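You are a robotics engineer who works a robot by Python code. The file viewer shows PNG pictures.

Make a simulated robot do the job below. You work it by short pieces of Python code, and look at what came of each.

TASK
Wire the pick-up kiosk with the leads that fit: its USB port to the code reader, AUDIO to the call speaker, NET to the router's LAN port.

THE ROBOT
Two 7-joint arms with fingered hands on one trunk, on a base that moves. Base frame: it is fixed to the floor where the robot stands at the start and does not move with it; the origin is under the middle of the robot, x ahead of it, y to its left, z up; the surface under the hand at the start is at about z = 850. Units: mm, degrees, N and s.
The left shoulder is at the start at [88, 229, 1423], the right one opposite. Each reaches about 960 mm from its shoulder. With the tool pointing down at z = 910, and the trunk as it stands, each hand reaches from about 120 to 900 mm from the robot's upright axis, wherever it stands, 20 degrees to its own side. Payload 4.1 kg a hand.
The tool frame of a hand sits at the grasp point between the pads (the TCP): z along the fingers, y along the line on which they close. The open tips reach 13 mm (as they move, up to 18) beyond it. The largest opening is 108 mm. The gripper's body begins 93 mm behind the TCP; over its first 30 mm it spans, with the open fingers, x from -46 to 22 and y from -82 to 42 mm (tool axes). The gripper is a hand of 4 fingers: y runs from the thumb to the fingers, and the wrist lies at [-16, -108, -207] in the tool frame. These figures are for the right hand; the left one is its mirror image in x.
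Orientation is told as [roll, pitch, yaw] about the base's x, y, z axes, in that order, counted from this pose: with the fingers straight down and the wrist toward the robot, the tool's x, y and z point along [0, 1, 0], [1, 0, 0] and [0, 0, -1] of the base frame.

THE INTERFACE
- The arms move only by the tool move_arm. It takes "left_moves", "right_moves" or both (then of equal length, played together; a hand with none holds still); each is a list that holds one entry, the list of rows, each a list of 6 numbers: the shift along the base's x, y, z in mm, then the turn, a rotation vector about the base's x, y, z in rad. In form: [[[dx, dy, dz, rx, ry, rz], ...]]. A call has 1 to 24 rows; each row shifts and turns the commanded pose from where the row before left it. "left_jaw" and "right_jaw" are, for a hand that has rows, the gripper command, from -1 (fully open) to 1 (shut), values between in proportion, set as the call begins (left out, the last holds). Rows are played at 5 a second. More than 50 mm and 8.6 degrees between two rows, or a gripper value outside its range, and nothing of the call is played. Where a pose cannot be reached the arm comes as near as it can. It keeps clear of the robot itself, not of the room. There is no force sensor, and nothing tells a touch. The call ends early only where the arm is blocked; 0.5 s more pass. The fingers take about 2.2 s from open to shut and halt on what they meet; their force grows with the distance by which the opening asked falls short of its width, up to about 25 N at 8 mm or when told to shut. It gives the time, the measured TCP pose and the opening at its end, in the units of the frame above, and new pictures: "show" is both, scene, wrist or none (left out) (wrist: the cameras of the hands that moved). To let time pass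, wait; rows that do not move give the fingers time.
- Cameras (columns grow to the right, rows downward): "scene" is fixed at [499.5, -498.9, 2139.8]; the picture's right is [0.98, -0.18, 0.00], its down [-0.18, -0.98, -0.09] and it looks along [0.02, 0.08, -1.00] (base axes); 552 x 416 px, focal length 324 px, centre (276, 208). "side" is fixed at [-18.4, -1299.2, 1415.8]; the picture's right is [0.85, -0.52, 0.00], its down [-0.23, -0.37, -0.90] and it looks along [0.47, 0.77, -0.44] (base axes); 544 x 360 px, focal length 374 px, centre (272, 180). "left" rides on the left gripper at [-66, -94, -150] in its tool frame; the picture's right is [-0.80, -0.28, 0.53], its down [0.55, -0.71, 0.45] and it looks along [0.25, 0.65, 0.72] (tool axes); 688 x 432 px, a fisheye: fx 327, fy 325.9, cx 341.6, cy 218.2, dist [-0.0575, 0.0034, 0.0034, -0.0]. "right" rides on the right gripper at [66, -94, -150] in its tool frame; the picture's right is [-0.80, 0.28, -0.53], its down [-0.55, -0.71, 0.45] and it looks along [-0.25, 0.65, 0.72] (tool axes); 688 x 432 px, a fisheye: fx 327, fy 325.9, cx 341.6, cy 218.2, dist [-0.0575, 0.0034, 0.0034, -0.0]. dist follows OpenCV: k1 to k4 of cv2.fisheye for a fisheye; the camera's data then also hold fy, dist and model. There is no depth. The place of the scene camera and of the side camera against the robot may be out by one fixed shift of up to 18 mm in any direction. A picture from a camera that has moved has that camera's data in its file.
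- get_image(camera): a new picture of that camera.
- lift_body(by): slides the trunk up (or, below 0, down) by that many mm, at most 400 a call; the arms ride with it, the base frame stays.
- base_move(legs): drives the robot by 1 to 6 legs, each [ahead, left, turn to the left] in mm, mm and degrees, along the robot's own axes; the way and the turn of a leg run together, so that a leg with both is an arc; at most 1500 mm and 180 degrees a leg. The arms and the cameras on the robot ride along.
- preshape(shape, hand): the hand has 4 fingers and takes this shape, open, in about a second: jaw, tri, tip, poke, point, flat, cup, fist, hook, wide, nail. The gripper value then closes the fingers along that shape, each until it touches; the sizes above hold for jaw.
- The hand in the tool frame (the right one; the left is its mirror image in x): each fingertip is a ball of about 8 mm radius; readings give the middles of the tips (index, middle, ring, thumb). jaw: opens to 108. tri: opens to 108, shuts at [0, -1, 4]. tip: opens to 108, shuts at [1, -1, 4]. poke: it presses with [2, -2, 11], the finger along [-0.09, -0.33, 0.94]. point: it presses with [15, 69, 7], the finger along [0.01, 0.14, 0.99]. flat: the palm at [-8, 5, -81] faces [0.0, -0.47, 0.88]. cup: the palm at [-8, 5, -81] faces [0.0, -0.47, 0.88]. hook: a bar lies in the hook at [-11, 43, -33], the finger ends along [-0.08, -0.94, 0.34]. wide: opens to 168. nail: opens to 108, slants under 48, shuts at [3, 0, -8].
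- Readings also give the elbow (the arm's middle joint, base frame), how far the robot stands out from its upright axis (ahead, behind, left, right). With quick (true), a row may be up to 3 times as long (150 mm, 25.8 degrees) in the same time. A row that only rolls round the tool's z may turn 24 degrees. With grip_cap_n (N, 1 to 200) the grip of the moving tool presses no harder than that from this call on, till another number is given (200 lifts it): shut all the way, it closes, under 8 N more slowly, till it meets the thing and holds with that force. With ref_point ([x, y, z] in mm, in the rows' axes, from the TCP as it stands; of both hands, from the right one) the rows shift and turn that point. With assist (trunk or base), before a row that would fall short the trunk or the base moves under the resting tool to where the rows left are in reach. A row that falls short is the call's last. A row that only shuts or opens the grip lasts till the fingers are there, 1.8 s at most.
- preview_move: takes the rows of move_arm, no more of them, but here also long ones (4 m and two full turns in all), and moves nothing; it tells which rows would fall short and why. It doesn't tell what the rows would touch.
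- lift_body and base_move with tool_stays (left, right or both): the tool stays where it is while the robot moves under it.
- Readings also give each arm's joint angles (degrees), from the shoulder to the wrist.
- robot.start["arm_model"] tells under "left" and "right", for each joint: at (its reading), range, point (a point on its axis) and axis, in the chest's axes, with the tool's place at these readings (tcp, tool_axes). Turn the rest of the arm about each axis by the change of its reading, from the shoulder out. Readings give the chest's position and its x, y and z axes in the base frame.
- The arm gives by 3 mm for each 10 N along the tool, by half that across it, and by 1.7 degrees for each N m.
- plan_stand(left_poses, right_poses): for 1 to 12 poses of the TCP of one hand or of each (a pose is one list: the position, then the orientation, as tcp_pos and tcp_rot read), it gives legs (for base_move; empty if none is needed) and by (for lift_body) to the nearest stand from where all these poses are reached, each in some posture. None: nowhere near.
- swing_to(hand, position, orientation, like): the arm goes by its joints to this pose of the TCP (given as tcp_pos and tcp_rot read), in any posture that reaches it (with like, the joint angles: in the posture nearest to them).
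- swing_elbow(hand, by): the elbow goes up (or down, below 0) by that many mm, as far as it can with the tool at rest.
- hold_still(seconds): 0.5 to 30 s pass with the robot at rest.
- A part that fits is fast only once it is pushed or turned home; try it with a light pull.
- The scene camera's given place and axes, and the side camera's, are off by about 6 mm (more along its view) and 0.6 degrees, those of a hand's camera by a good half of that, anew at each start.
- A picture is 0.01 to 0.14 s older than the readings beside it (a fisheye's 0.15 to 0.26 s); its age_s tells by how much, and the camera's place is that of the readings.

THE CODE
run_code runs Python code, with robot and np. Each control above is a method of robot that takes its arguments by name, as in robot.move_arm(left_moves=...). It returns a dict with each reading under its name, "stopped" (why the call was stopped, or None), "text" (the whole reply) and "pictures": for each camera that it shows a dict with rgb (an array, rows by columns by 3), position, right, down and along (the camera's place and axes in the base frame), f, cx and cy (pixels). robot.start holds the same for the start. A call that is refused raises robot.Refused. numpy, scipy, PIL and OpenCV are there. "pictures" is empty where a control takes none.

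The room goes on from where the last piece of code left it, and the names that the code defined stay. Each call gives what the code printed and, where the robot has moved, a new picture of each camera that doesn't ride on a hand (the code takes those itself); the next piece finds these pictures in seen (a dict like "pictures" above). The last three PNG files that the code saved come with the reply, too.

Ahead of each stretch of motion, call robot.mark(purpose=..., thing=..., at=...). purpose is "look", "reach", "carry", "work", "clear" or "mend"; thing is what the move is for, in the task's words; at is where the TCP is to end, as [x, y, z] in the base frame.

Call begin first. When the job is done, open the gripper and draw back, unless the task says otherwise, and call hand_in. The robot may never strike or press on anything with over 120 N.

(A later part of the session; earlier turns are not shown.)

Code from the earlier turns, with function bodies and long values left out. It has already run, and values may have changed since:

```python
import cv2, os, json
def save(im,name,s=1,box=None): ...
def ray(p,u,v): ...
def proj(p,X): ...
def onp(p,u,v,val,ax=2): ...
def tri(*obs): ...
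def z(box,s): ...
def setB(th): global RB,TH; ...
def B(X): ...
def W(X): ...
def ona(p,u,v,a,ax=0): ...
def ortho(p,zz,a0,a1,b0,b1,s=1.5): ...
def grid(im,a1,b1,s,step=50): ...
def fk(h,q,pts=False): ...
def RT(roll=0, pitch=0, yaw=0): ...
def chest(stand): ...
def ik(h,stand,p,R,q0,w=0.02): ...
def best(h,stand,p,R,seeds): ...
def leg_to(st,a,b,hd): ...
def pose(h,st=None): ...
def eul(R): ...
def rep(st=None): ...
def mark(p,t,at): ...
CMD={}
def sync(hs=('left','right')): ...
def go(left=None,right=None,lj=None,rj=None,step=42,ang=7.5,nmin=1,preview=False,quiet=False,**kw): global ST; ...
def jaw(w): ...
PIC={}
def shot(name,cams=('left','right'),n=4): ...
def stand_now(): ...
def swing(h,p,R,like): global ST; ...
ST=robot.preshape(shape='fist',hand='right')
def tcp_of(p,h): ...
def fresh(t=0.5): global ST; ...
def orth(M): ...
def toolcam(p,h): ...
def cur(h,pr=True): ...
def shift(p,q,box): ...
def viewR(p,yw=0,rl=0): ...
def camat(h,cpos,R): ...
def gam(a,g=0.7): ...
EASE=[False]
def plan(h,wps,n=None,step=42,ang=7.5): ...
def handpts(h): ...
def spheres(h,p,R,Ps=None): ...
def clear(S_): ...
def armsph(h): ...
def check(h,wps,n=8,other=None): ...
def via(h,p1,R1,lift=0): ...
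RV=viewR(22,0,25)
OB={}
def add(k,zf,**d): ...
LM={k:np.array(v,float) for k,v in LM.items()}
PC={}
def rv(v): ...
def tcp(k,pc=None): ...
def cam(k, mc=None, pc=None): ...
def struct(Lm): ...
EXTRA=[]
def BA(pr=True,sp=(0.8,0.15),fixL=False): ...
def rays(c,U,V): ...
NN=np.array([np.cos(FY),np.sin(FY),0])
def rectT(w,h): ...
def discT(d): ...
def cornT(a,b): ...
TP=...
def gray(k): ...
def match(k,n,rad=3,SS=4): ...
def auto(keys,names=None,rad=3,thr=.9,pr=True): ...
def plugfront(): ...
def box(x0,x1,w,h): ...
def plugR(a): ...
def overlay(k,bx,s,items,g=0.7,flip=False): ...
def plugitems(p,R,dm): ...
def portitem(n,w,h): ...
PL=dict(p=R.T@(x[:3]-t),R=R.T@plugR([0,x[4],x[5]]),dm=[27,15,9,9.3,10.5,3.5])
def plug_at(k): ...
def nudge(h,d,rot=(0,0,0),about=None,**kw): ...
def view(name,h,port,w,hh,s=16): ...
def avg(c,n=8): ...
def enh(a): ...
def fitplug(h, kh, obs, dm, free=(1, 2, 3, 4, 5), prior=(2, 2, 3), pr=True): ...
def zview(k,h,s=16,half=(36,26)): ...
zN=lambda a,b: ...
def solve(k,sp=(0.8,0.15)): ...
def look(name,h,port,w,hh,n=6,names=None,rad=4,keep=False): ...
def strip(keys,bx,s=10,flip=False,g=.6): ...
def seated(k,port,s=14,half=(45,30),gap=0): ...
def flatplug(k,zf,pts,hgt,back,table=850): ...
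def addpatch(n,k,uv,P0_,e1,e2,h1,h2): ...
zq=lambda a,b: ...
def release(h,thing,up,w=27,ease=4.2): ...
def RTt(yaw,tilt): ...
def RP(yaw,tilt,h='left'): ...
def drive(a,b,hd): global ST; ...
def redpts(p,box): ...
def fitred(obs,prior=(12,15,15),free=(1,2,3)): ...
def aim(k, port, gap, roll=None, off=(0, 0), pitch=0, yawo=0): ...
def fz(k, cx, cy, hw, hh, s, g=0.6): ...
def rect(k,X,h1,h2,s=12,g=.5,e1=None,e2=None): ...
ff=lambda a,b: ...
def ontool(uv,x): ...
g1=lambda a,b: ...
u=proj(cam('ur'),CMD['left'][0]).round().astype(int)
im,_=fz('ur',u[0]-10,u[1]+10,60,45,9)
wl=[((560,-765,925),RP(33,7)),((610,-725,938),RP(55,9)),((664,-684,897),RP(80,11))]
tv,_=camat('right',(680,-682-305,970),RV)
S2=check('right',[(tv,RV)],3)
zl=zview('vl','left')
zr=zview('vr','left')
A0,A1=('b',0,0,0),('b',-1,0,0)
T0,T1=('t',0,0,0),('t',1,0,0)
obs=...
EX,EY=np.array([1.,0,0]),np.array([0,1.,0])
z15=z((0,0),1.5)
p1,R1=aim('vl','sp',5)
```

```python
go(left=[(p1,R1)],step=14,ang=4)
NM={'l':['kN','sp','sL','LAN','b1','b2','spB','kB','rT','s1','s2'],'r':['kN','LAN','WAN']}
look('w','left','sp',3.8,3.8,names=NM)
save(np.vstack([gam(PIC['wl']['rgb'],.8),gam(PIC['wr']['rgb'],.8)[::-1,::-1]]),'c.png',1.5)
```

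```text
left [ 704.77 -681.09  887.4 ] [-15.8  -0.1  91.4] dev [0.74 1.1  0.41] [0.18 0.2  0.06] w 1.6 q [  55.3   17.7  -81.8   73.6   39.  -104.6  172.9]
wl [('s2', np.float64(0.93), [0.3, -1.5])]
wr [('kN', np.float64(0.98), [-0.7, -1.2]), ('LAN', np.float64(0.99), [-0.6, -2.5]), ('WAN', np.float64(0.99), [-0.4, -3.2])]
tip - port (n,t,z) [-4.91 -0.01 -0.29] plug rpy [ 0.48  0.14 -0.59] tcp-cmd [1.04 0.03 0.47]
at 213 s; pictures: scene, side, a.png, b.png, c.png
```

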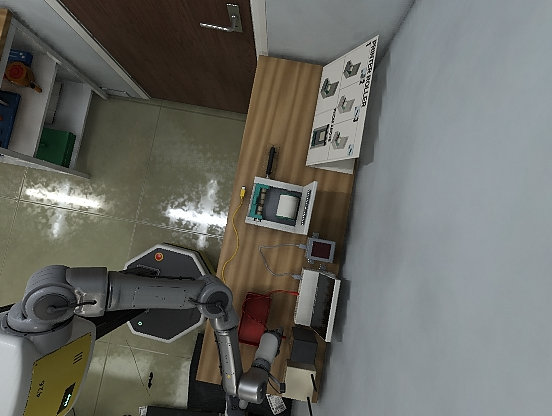

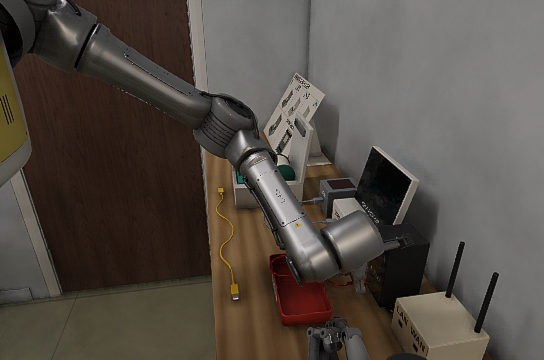

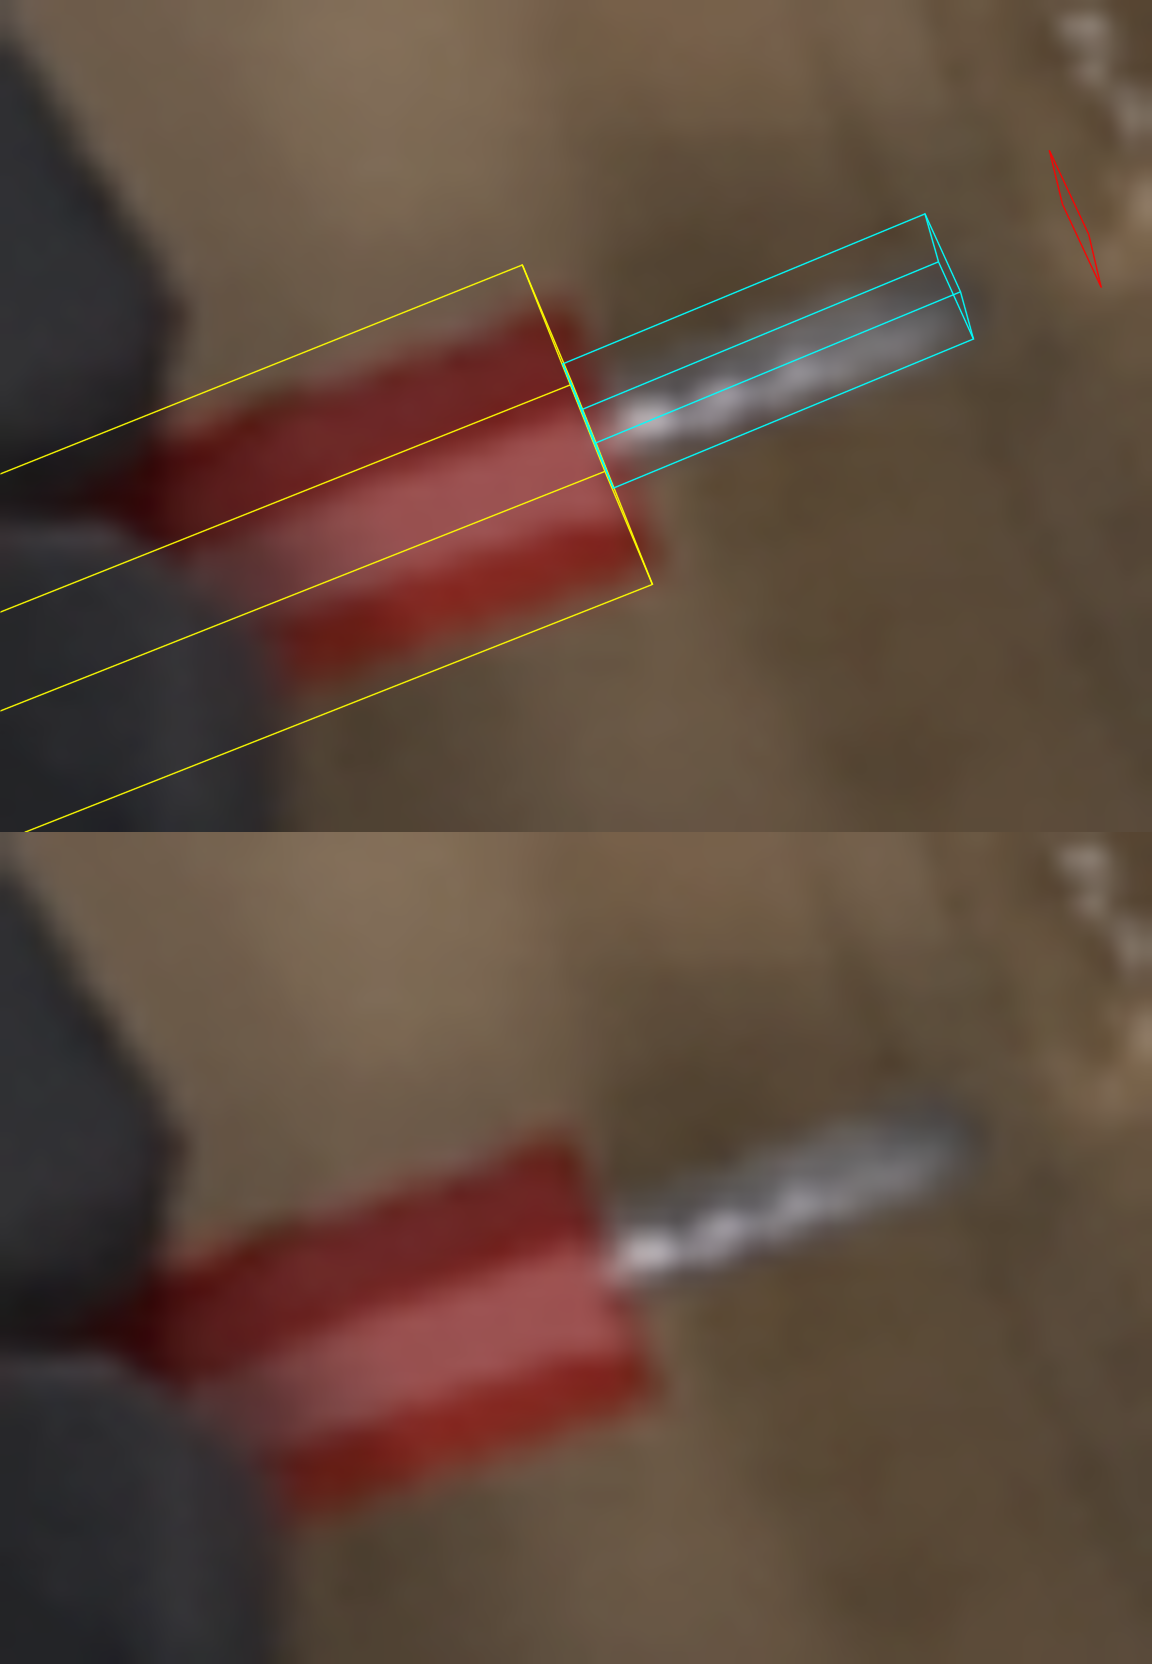

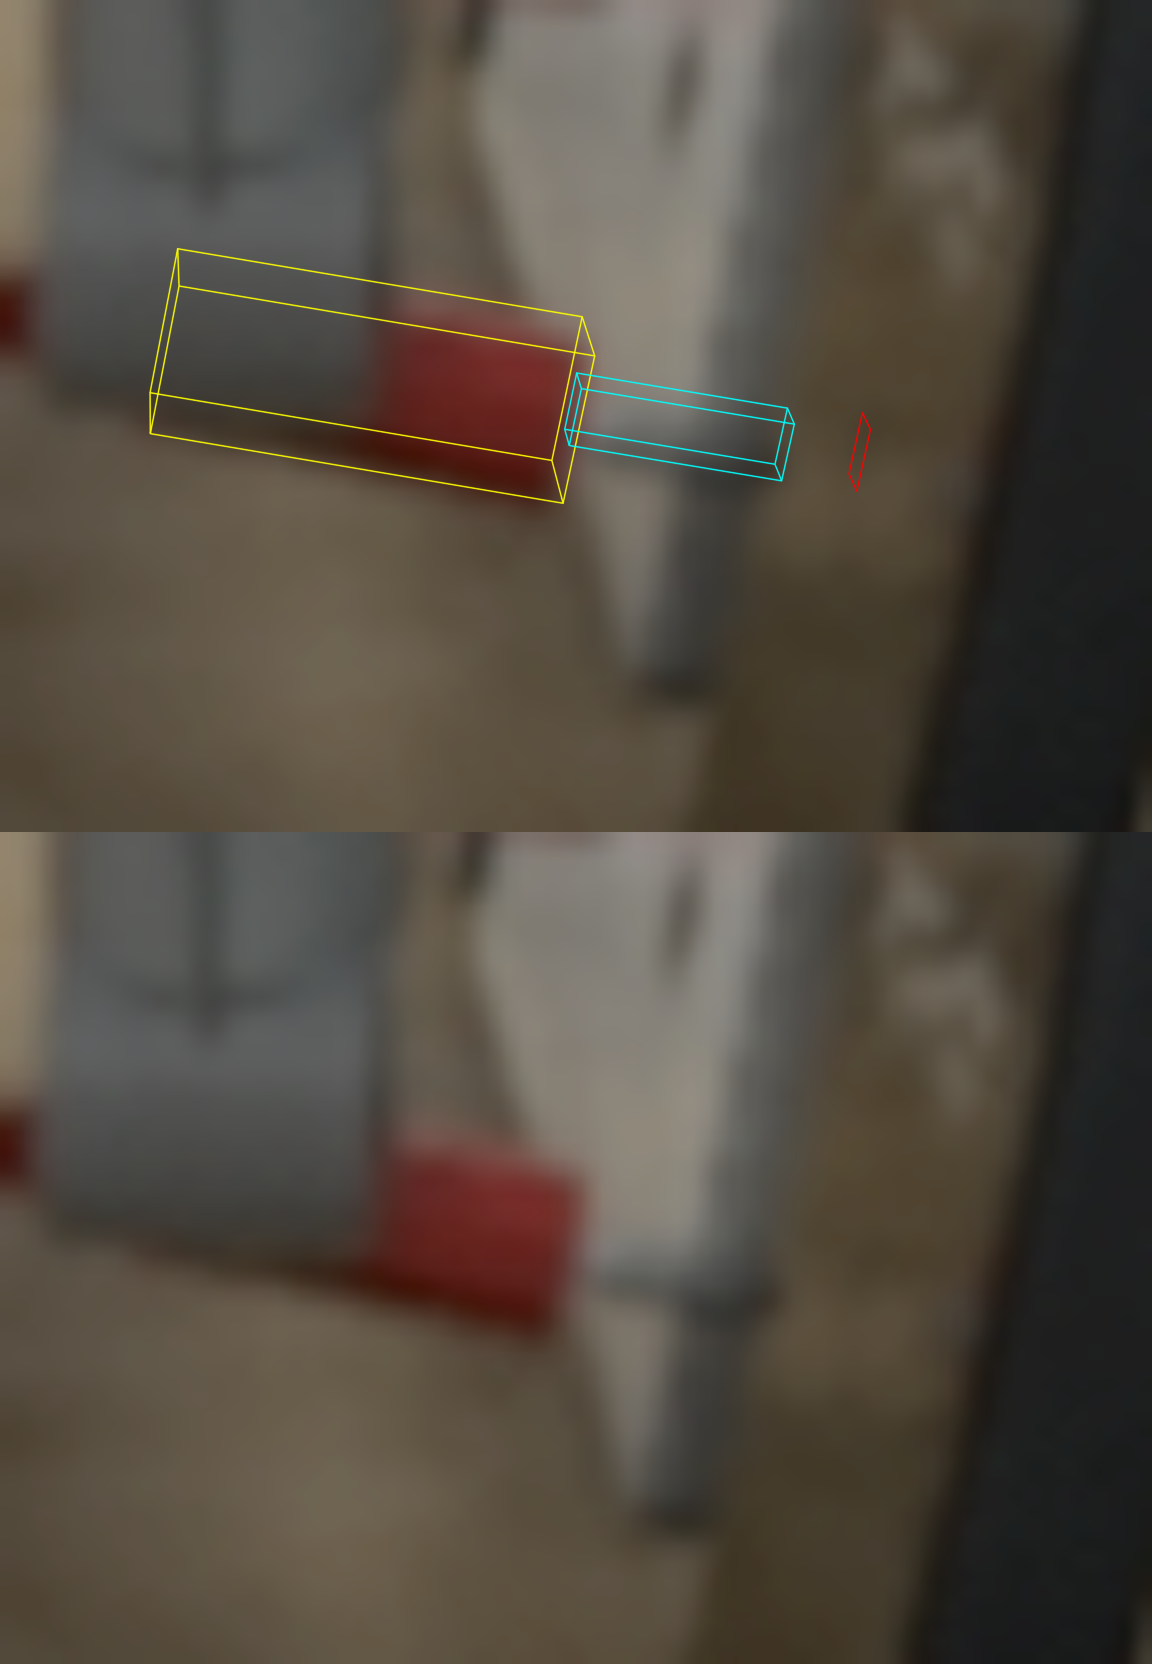

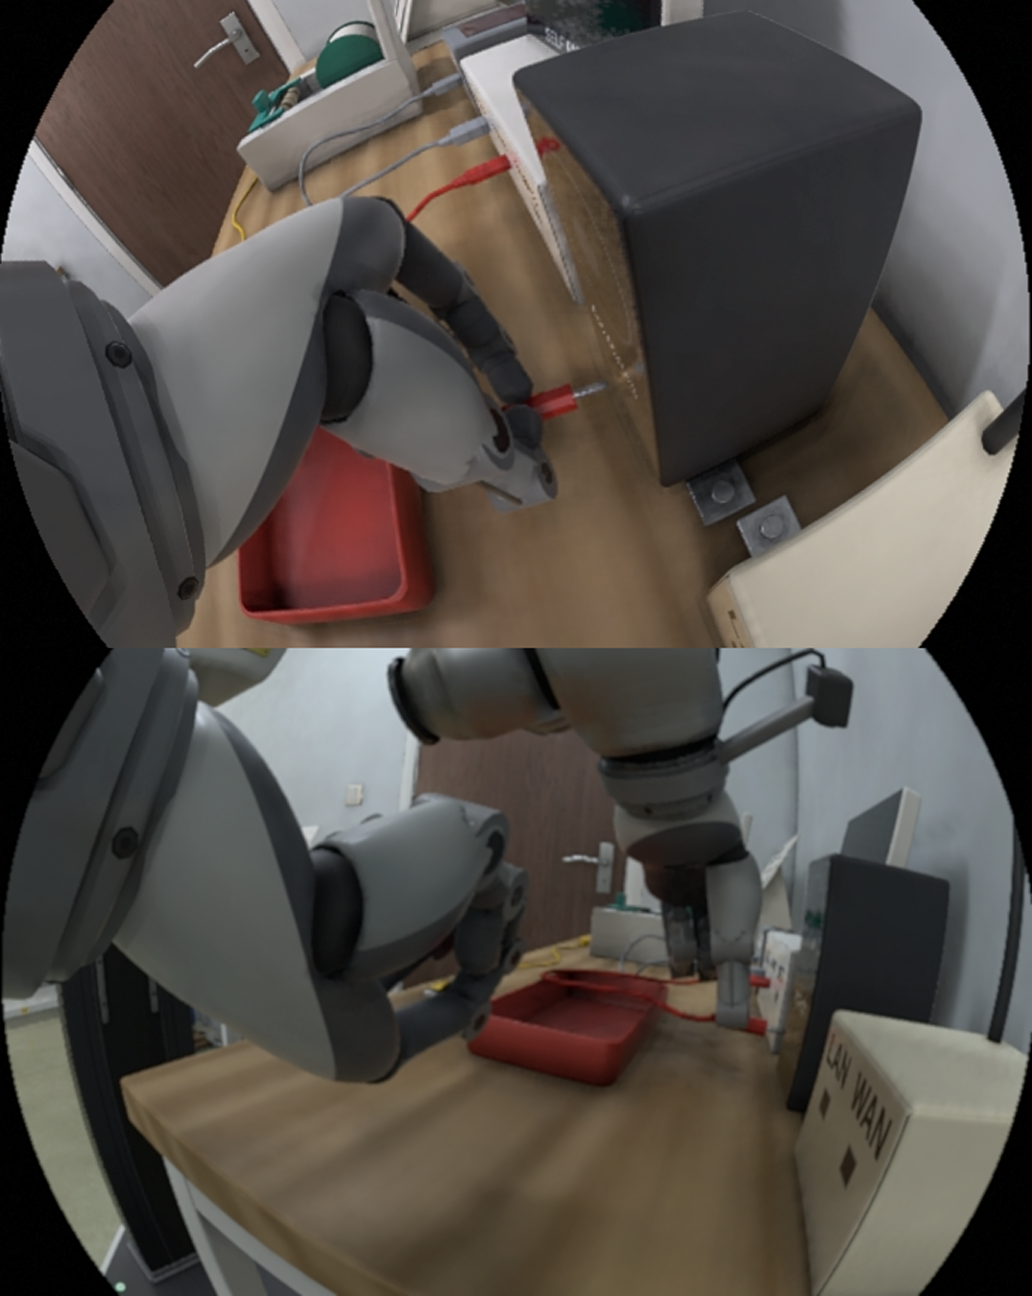

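```python
for n in ['b1','b2','spB','kB','rT','spT','s1','s2','wFL','wFR']:
    r=match('wl',n,5);print(n,None if r is None else (round(r[1],2),r[2].round(1)))
items=[(np.array([LM[n]+[-2,0,0],LM[n]+[2,0,0],LM[n]+[0,-2,0],LM[n]+[0,2,0]]),[(0,1),(2,3)],(0,255,0)) for n in ['b1','b2','spB','kB','rT','spT','sL','sp']]
save(overlay('wl',(370,180,550,400),6,items,g=.6),'a.png');save(overlay('vl',(400,160,600,320),6,items,g=.6),'b.png')
print(ST['left_fingertips'])
```

```text
b1 (np.float64(0.74), array([ 3.3, -0.3]))
b2 (np.float64(0.74), array([ 3. , -0.5]))
spB (np.float64(0.82), array([2.3, 0.9]))
kB (np.float64(0.77), array([-2.1, -2.7]))
rT (np.float64(0.81), array([-3.7,  4.5]))
spT (np.float64(0.78), array([-0.8,  1.2]))
s1 (np.float64(0.77), array([0.3, 0.1]))
s2 (np.float64(0.93), array([ 0. , -0.1]))
wFL (np.float64(0.88), array([0.2, 1.2]))
wFR (np.float64(0.97), array([0.1, 0.6]))
[[-4.0, 10.3, -6.0], [9.1, -2.7, -63.2], [27.7, -5.4, -70.5], [-2.4, -9.6, -9.3]]
at 213 s; pictures: a.png, b.png
```

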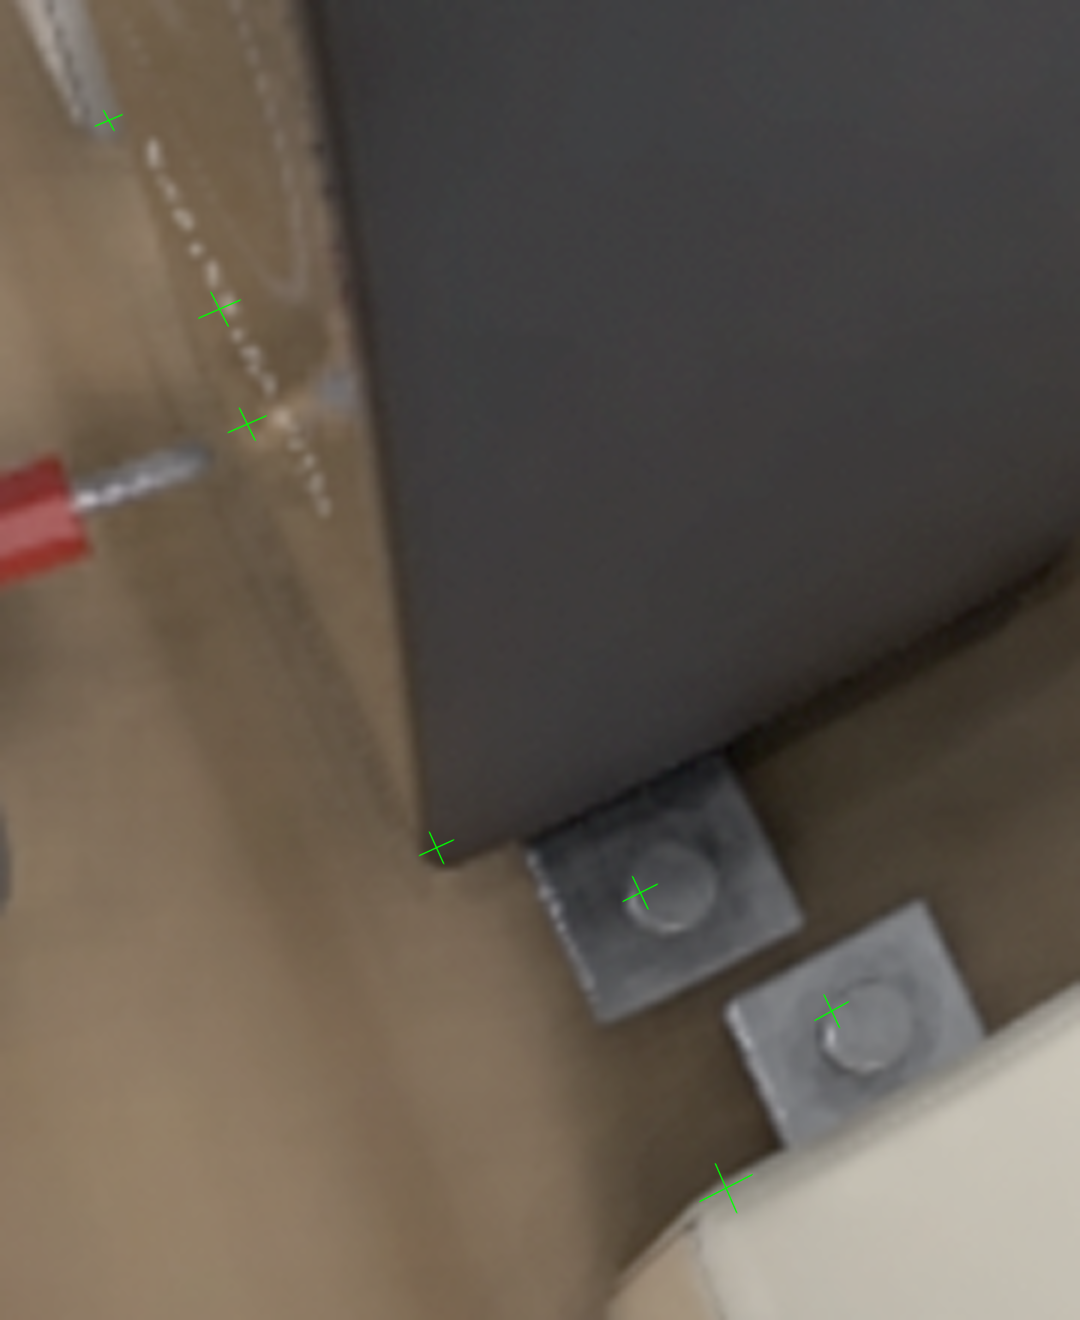

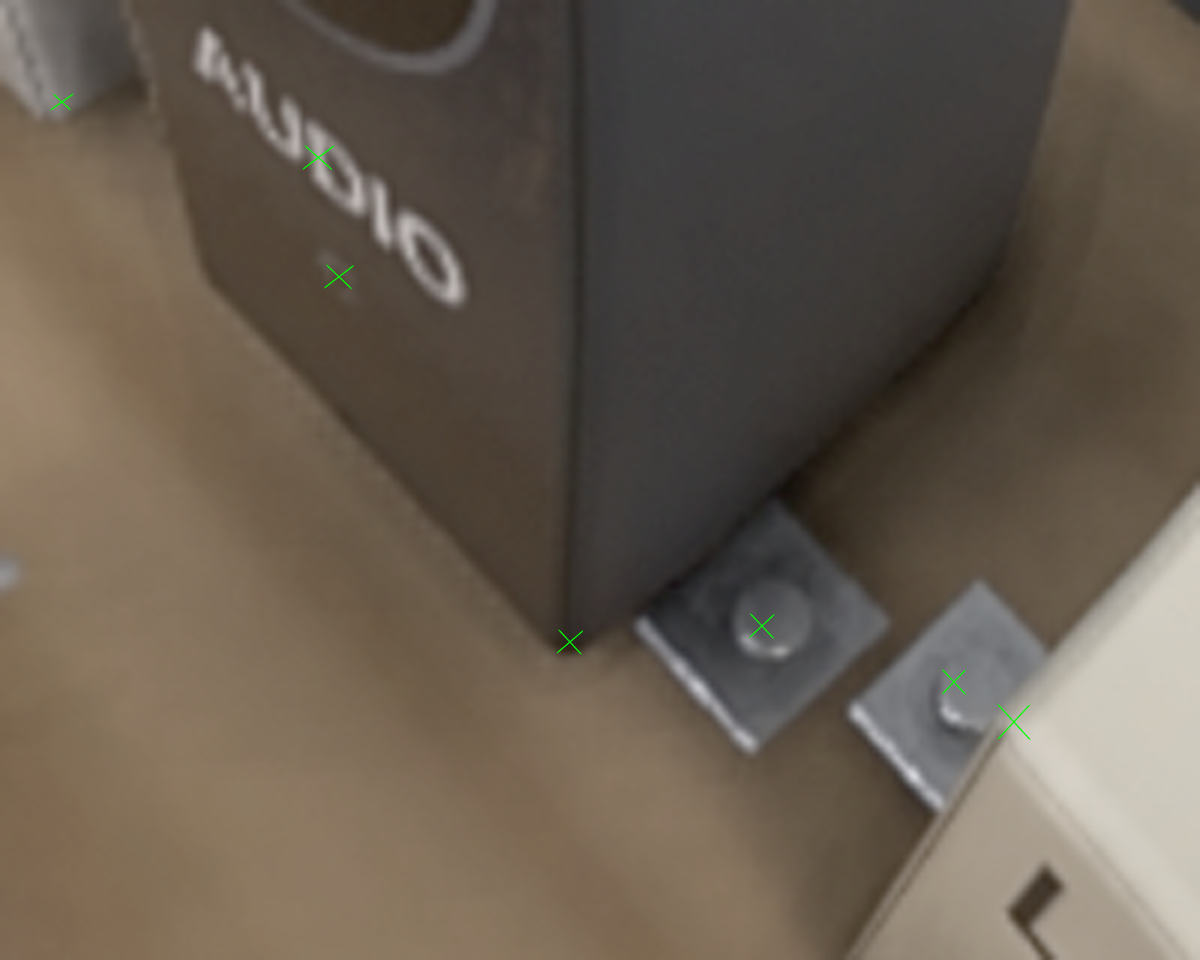

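```python
zv=z((400,160),6);zw=z((370,180),6)
PC_={'p1':((888,622),(804,922)),'p2':((757,747),(607,1023)),'p3':((641,618),(531,845)),'p4':((980,581),(921,900)),'p5':((854,706),(730,1002))}
for n,(a_,b_) in PC_.items():
    print(n,tri((cam('vl'),*zv(*a_)),(cam('wl'),*zw(*b_))))
    LM[n]=onp(cam('vl'),*zv(*a_),853);OB[('vl',n)]=(np.array(zv(*a_)),.35);OB[('wl',n)]=(np.array(zw(*b_)),.35)
auto(['wl'],['s2','wFR'],3);auto(['wr'],['kN','LAN','WAN'],3)
EXTRA[1:]=[lambda m,pc,Lm:[(Lm['p1'][2]-852.5)/1.]+[(Lm[n][2]-Lm['p1'][2])/.2 for n in ['p2','p3','p4','p5']]]
BA(False);print({n:LM[n] for n in ['sp','sL','p1','p2','LAN']},PC['wl'],PC['wr'])
zl=zview('wl','left');zr=zview('wr','left')
print(zl(0,0),zr(0,0))
```

```text
p1 (array([ 782.51, -741.31,  844.53]), [0.6, 0.6])
p2 (array([ 758.19, -741.86,  848.05]), [0.6, 0.6])
p3 (array([ 759.07, -719.67,  846.17]), [0.4, 0.4])
p4 (array([ 795.48, -745.93,  844.3 ]), [0.4, 0.4])
p5 (array([ 771.22, -745.86,  845.93]), [0.3, 0.3])
wl [('s2', np.float64(0.93), [0.0, -0.1]), ('wFR', np.float64(0.97), [0.1, 0.6])]
wr [('kN', np.float64(0.98), [0.0, -0.1]), ('LAN', np.float64(0.99), [-0.1, 0.0]), ('WAN', np.float64(0.99), [0.0, -0.0])]
{'sp': array([ 746.07, -682.49,  889.59]), 'sL': array([ 746.12, -682.32,  909.23]), 'p1': array([ 779.42, -742.42,  852.08]), 'p2': array([ 756.8 , -742.31,  852.11]), 'LAN': array([ 744.53, -796.42,  889.74])} [-1.12  0.59 -1.11  0.1   0.16 -0.1 ] [-0.46  0.63  0.97  0.03 -0.05  0.1 ]
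(np.float64(343.53125), np.float64(236.53125)) (np.float64(213.46875), np.float64(204.46875))
at 213 s; pictures: none, as the robot has not moved
```

```python
view('w','left','sp',3.8,3.8)
```

```text
tip - port (n,t,z) [-5.64  0.66 -0.72] plug rpy [ 0.68  0.26 -0.74] tcp-cmd [0.46 0.78 0.32]
at 213 s; pictures: a.png, b.png
```

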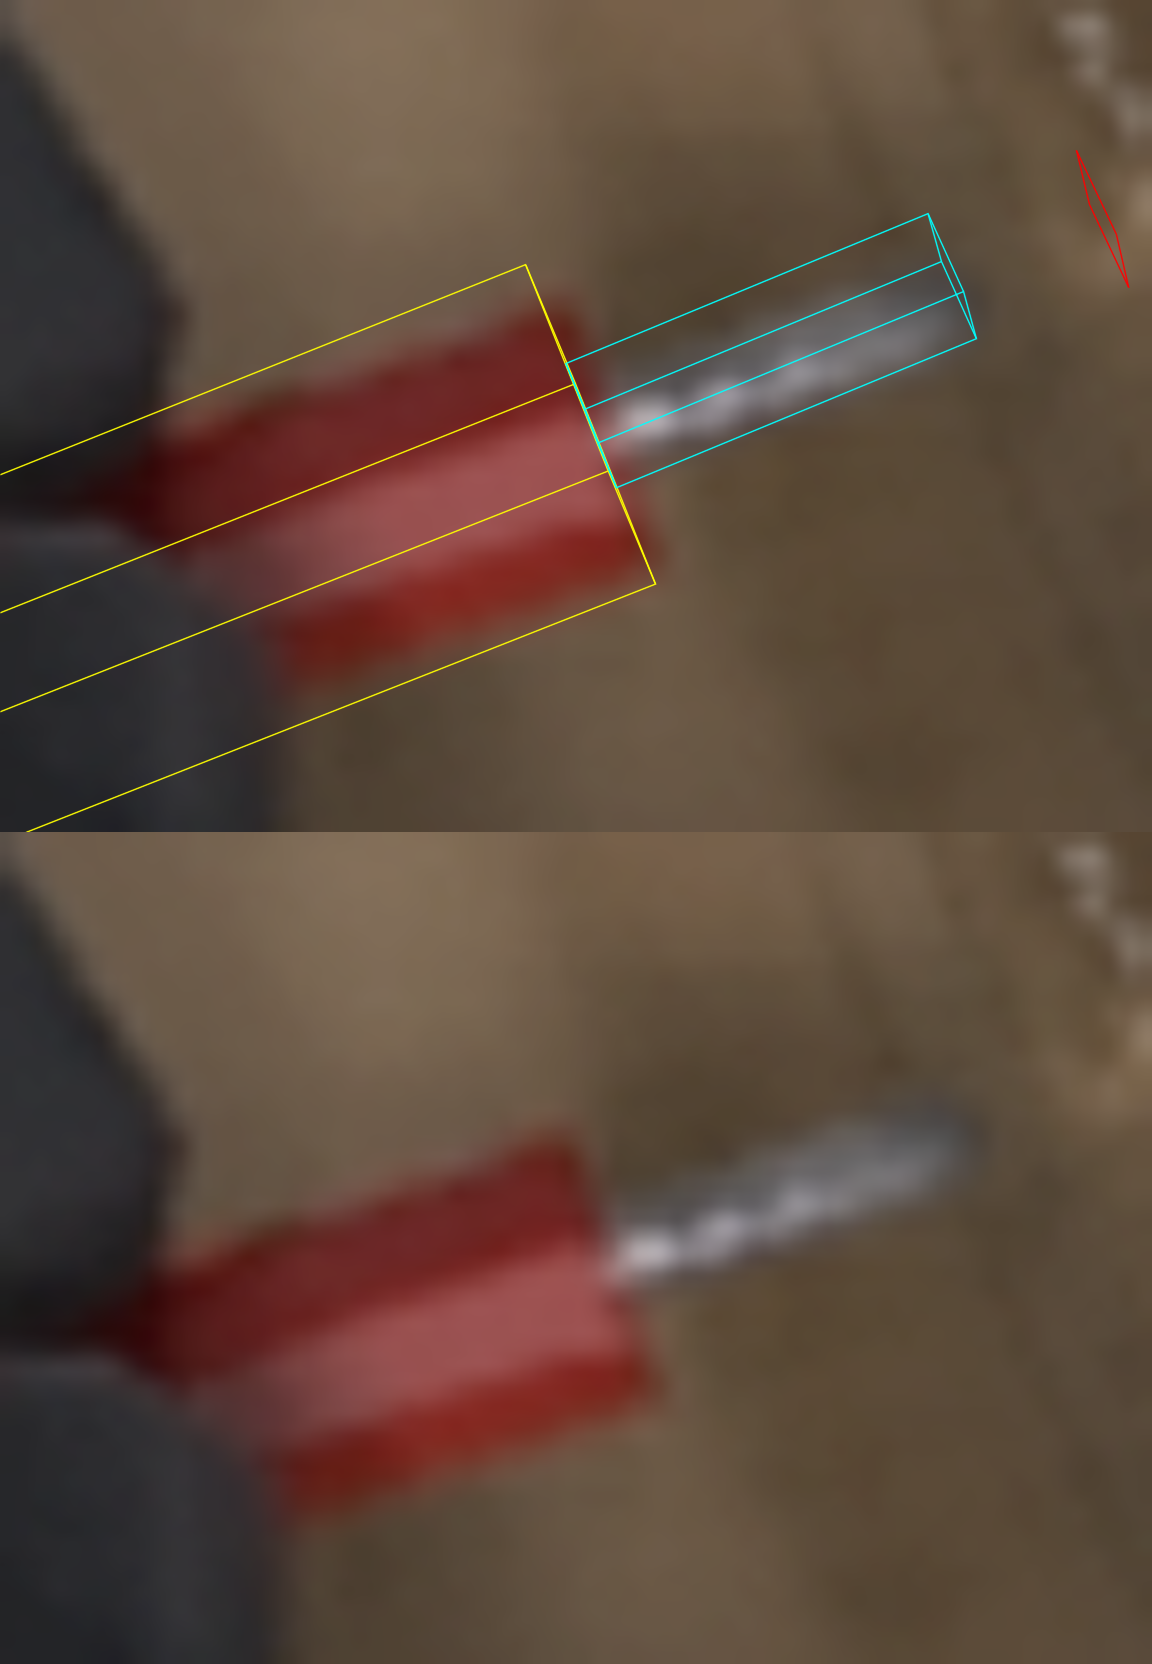

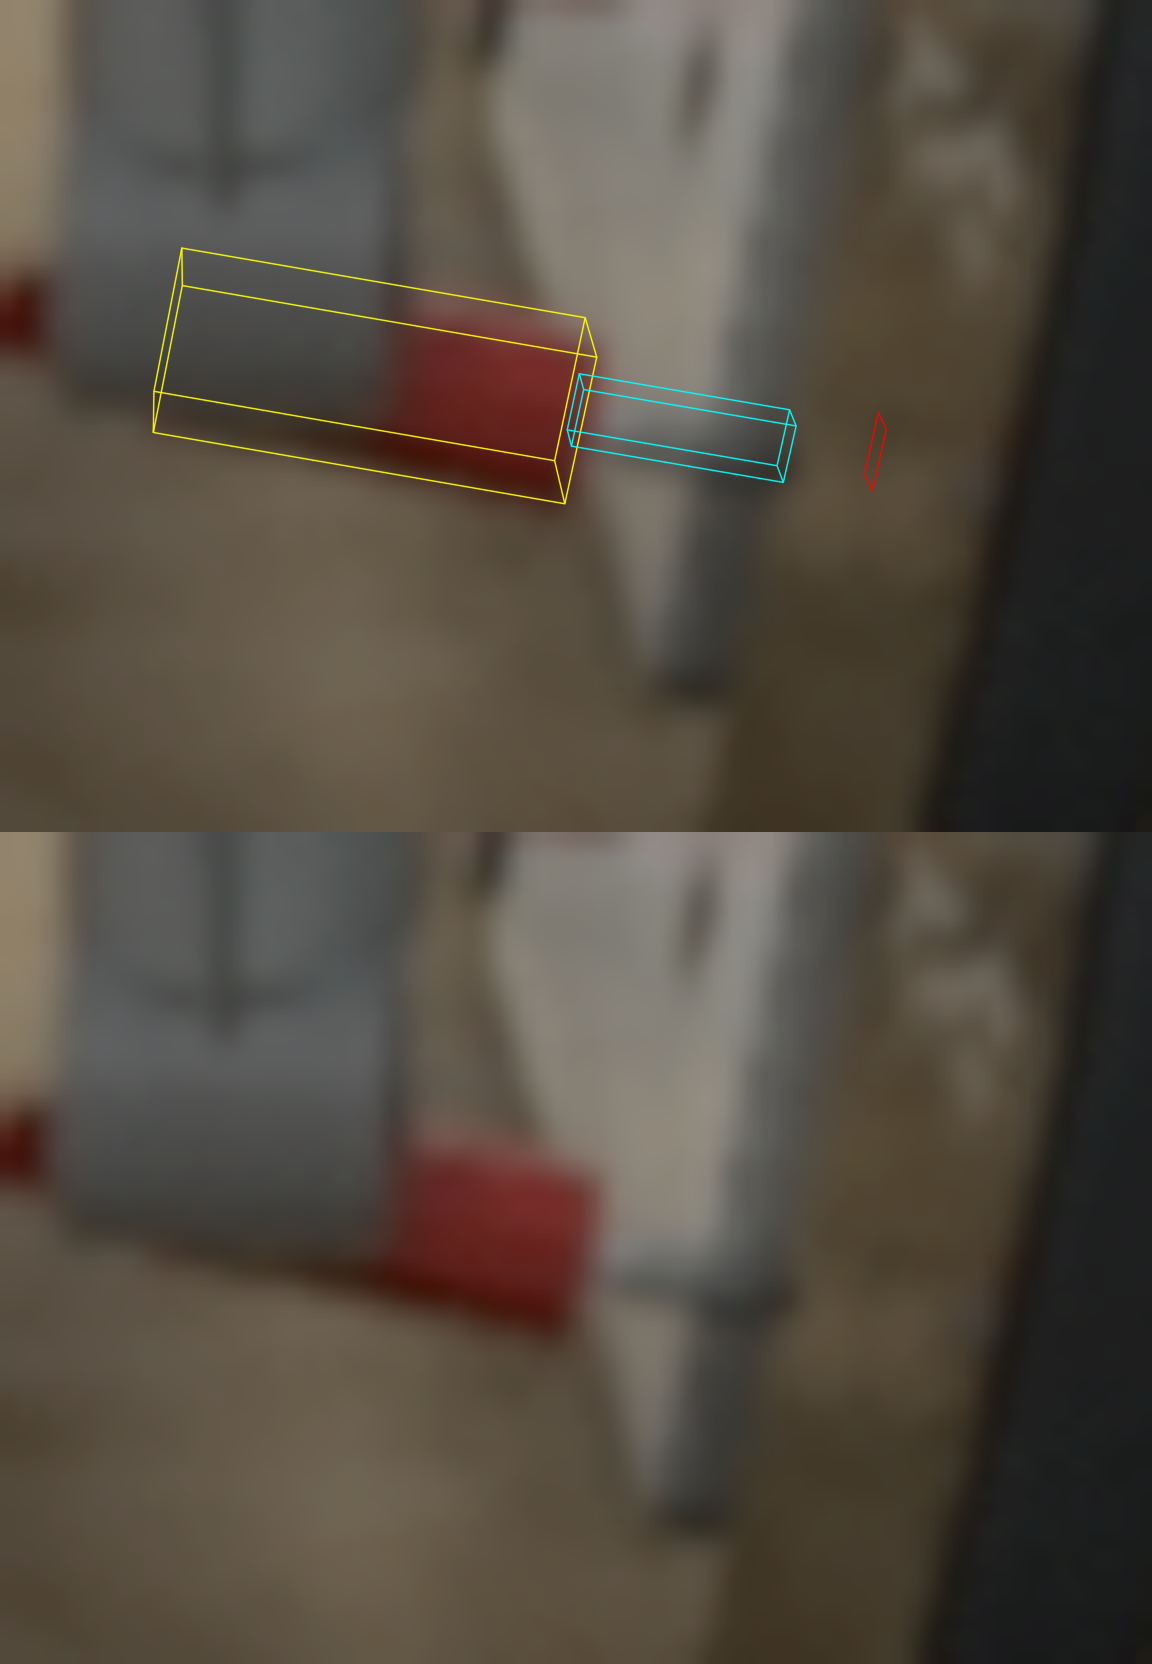

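```python
zl=zview('wl','left');zr=zview('wr','left')
obs=[('wl',zl,A0,None,(621,1261),.4),('wl',zl,A0,A1,[(445,1334),(275,1390)],.25),('wl',zl,T0,T1,[(650,1243),(800,1192),(920,1150)],.25),('wl',zl,T1,None,(984,1130),.5),
('wr',zr,A0,A1,[(406,1213),(573,1251)],.3),('wr',zr,A0,None,(588,1254),.4),('wr',zr,T0,T1,[(636,1263),(766,1290)],.4),('wr',zr,T1,None,(797,1297),.6),('wr',zr,A0,A1,[(20,1150)],.7)]
fitplug('left',None,obs,[26,9,9,13.9,3.5,3.5],free=(3,),prior=(.1,25,15))
view('w','left','sp',3.8,3.8)
# predicted look of the label at grazing, beside the real one
def synth(k,n,bx,s):
    c=cam(k);X=LM[n];e1,e2,T,h1,h2=TP[n];nr=np.cross(e1,e2)
    U,V=np.meshgrid((np.arange((bx[2]-bx[0])*s)+.5)/s-.5+bx[0],(np.arange((bx[3]-bx[1])*s)+.5)/s-.5+bx[1]);d=rays(c,U,V)
    Pw=c['position']+d*(((X-c['position'])@nr)/(d@nr))[...,None]-X;s_=Pw@e1;t_=Pw@e2
    M=T(s_,t_).astype(np.float32);M=np.where((abs(s_)<h1)&(abs(t_)<h2),M,np.median(M));return (M-M.min())/(M.max()-M.min())
out=[]
for k in ['wl','wr']:
    u=proj(cam(k),LM['sL']).round().astype(int);bx=(u[0]-25,u[1]-40,u[0]+25,u[1]+40);im=overlay(k,bx,12,[],g=.6);M=synth(k,'sL',bx,12)
    cs,_=cv2.findContours((M>.55).astype(np.uint8),cv2.RETR_LIST,cv2.CHAIN_APPROX_NONE);cv2.drawContours(im,cs,-1,(0,255,0),1);out.append(im if k=='wl' else im[::-1,::-1])
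save(np.hstack(out),'c.png')
```

```text
p [-22.47  -1.04   5.13] ang [-0.   17.09 -3.07] dims [26.    9.    9.   13.75  3.5   3.5 ] sd [0.18 0.13 0.18 0.1  0.89 0.76] res [-0.   0.3 -1.5  0.1 -2.  -0.4  0.7 -0.2 -0.9  0.9 -0.1  0.   0.1  0.   0.2 -0.   0.2 -0.8 -0.   0.7 -0.2 -0.3]
tip - port (n,t,z) [-4.8   0.05 -1.49] plug rpy [ 0.96  1.42 -1.71] tcp-cmd [0.46 0.78 0.32]
at 213 s; pictures: a.png, b.png, c.png
```

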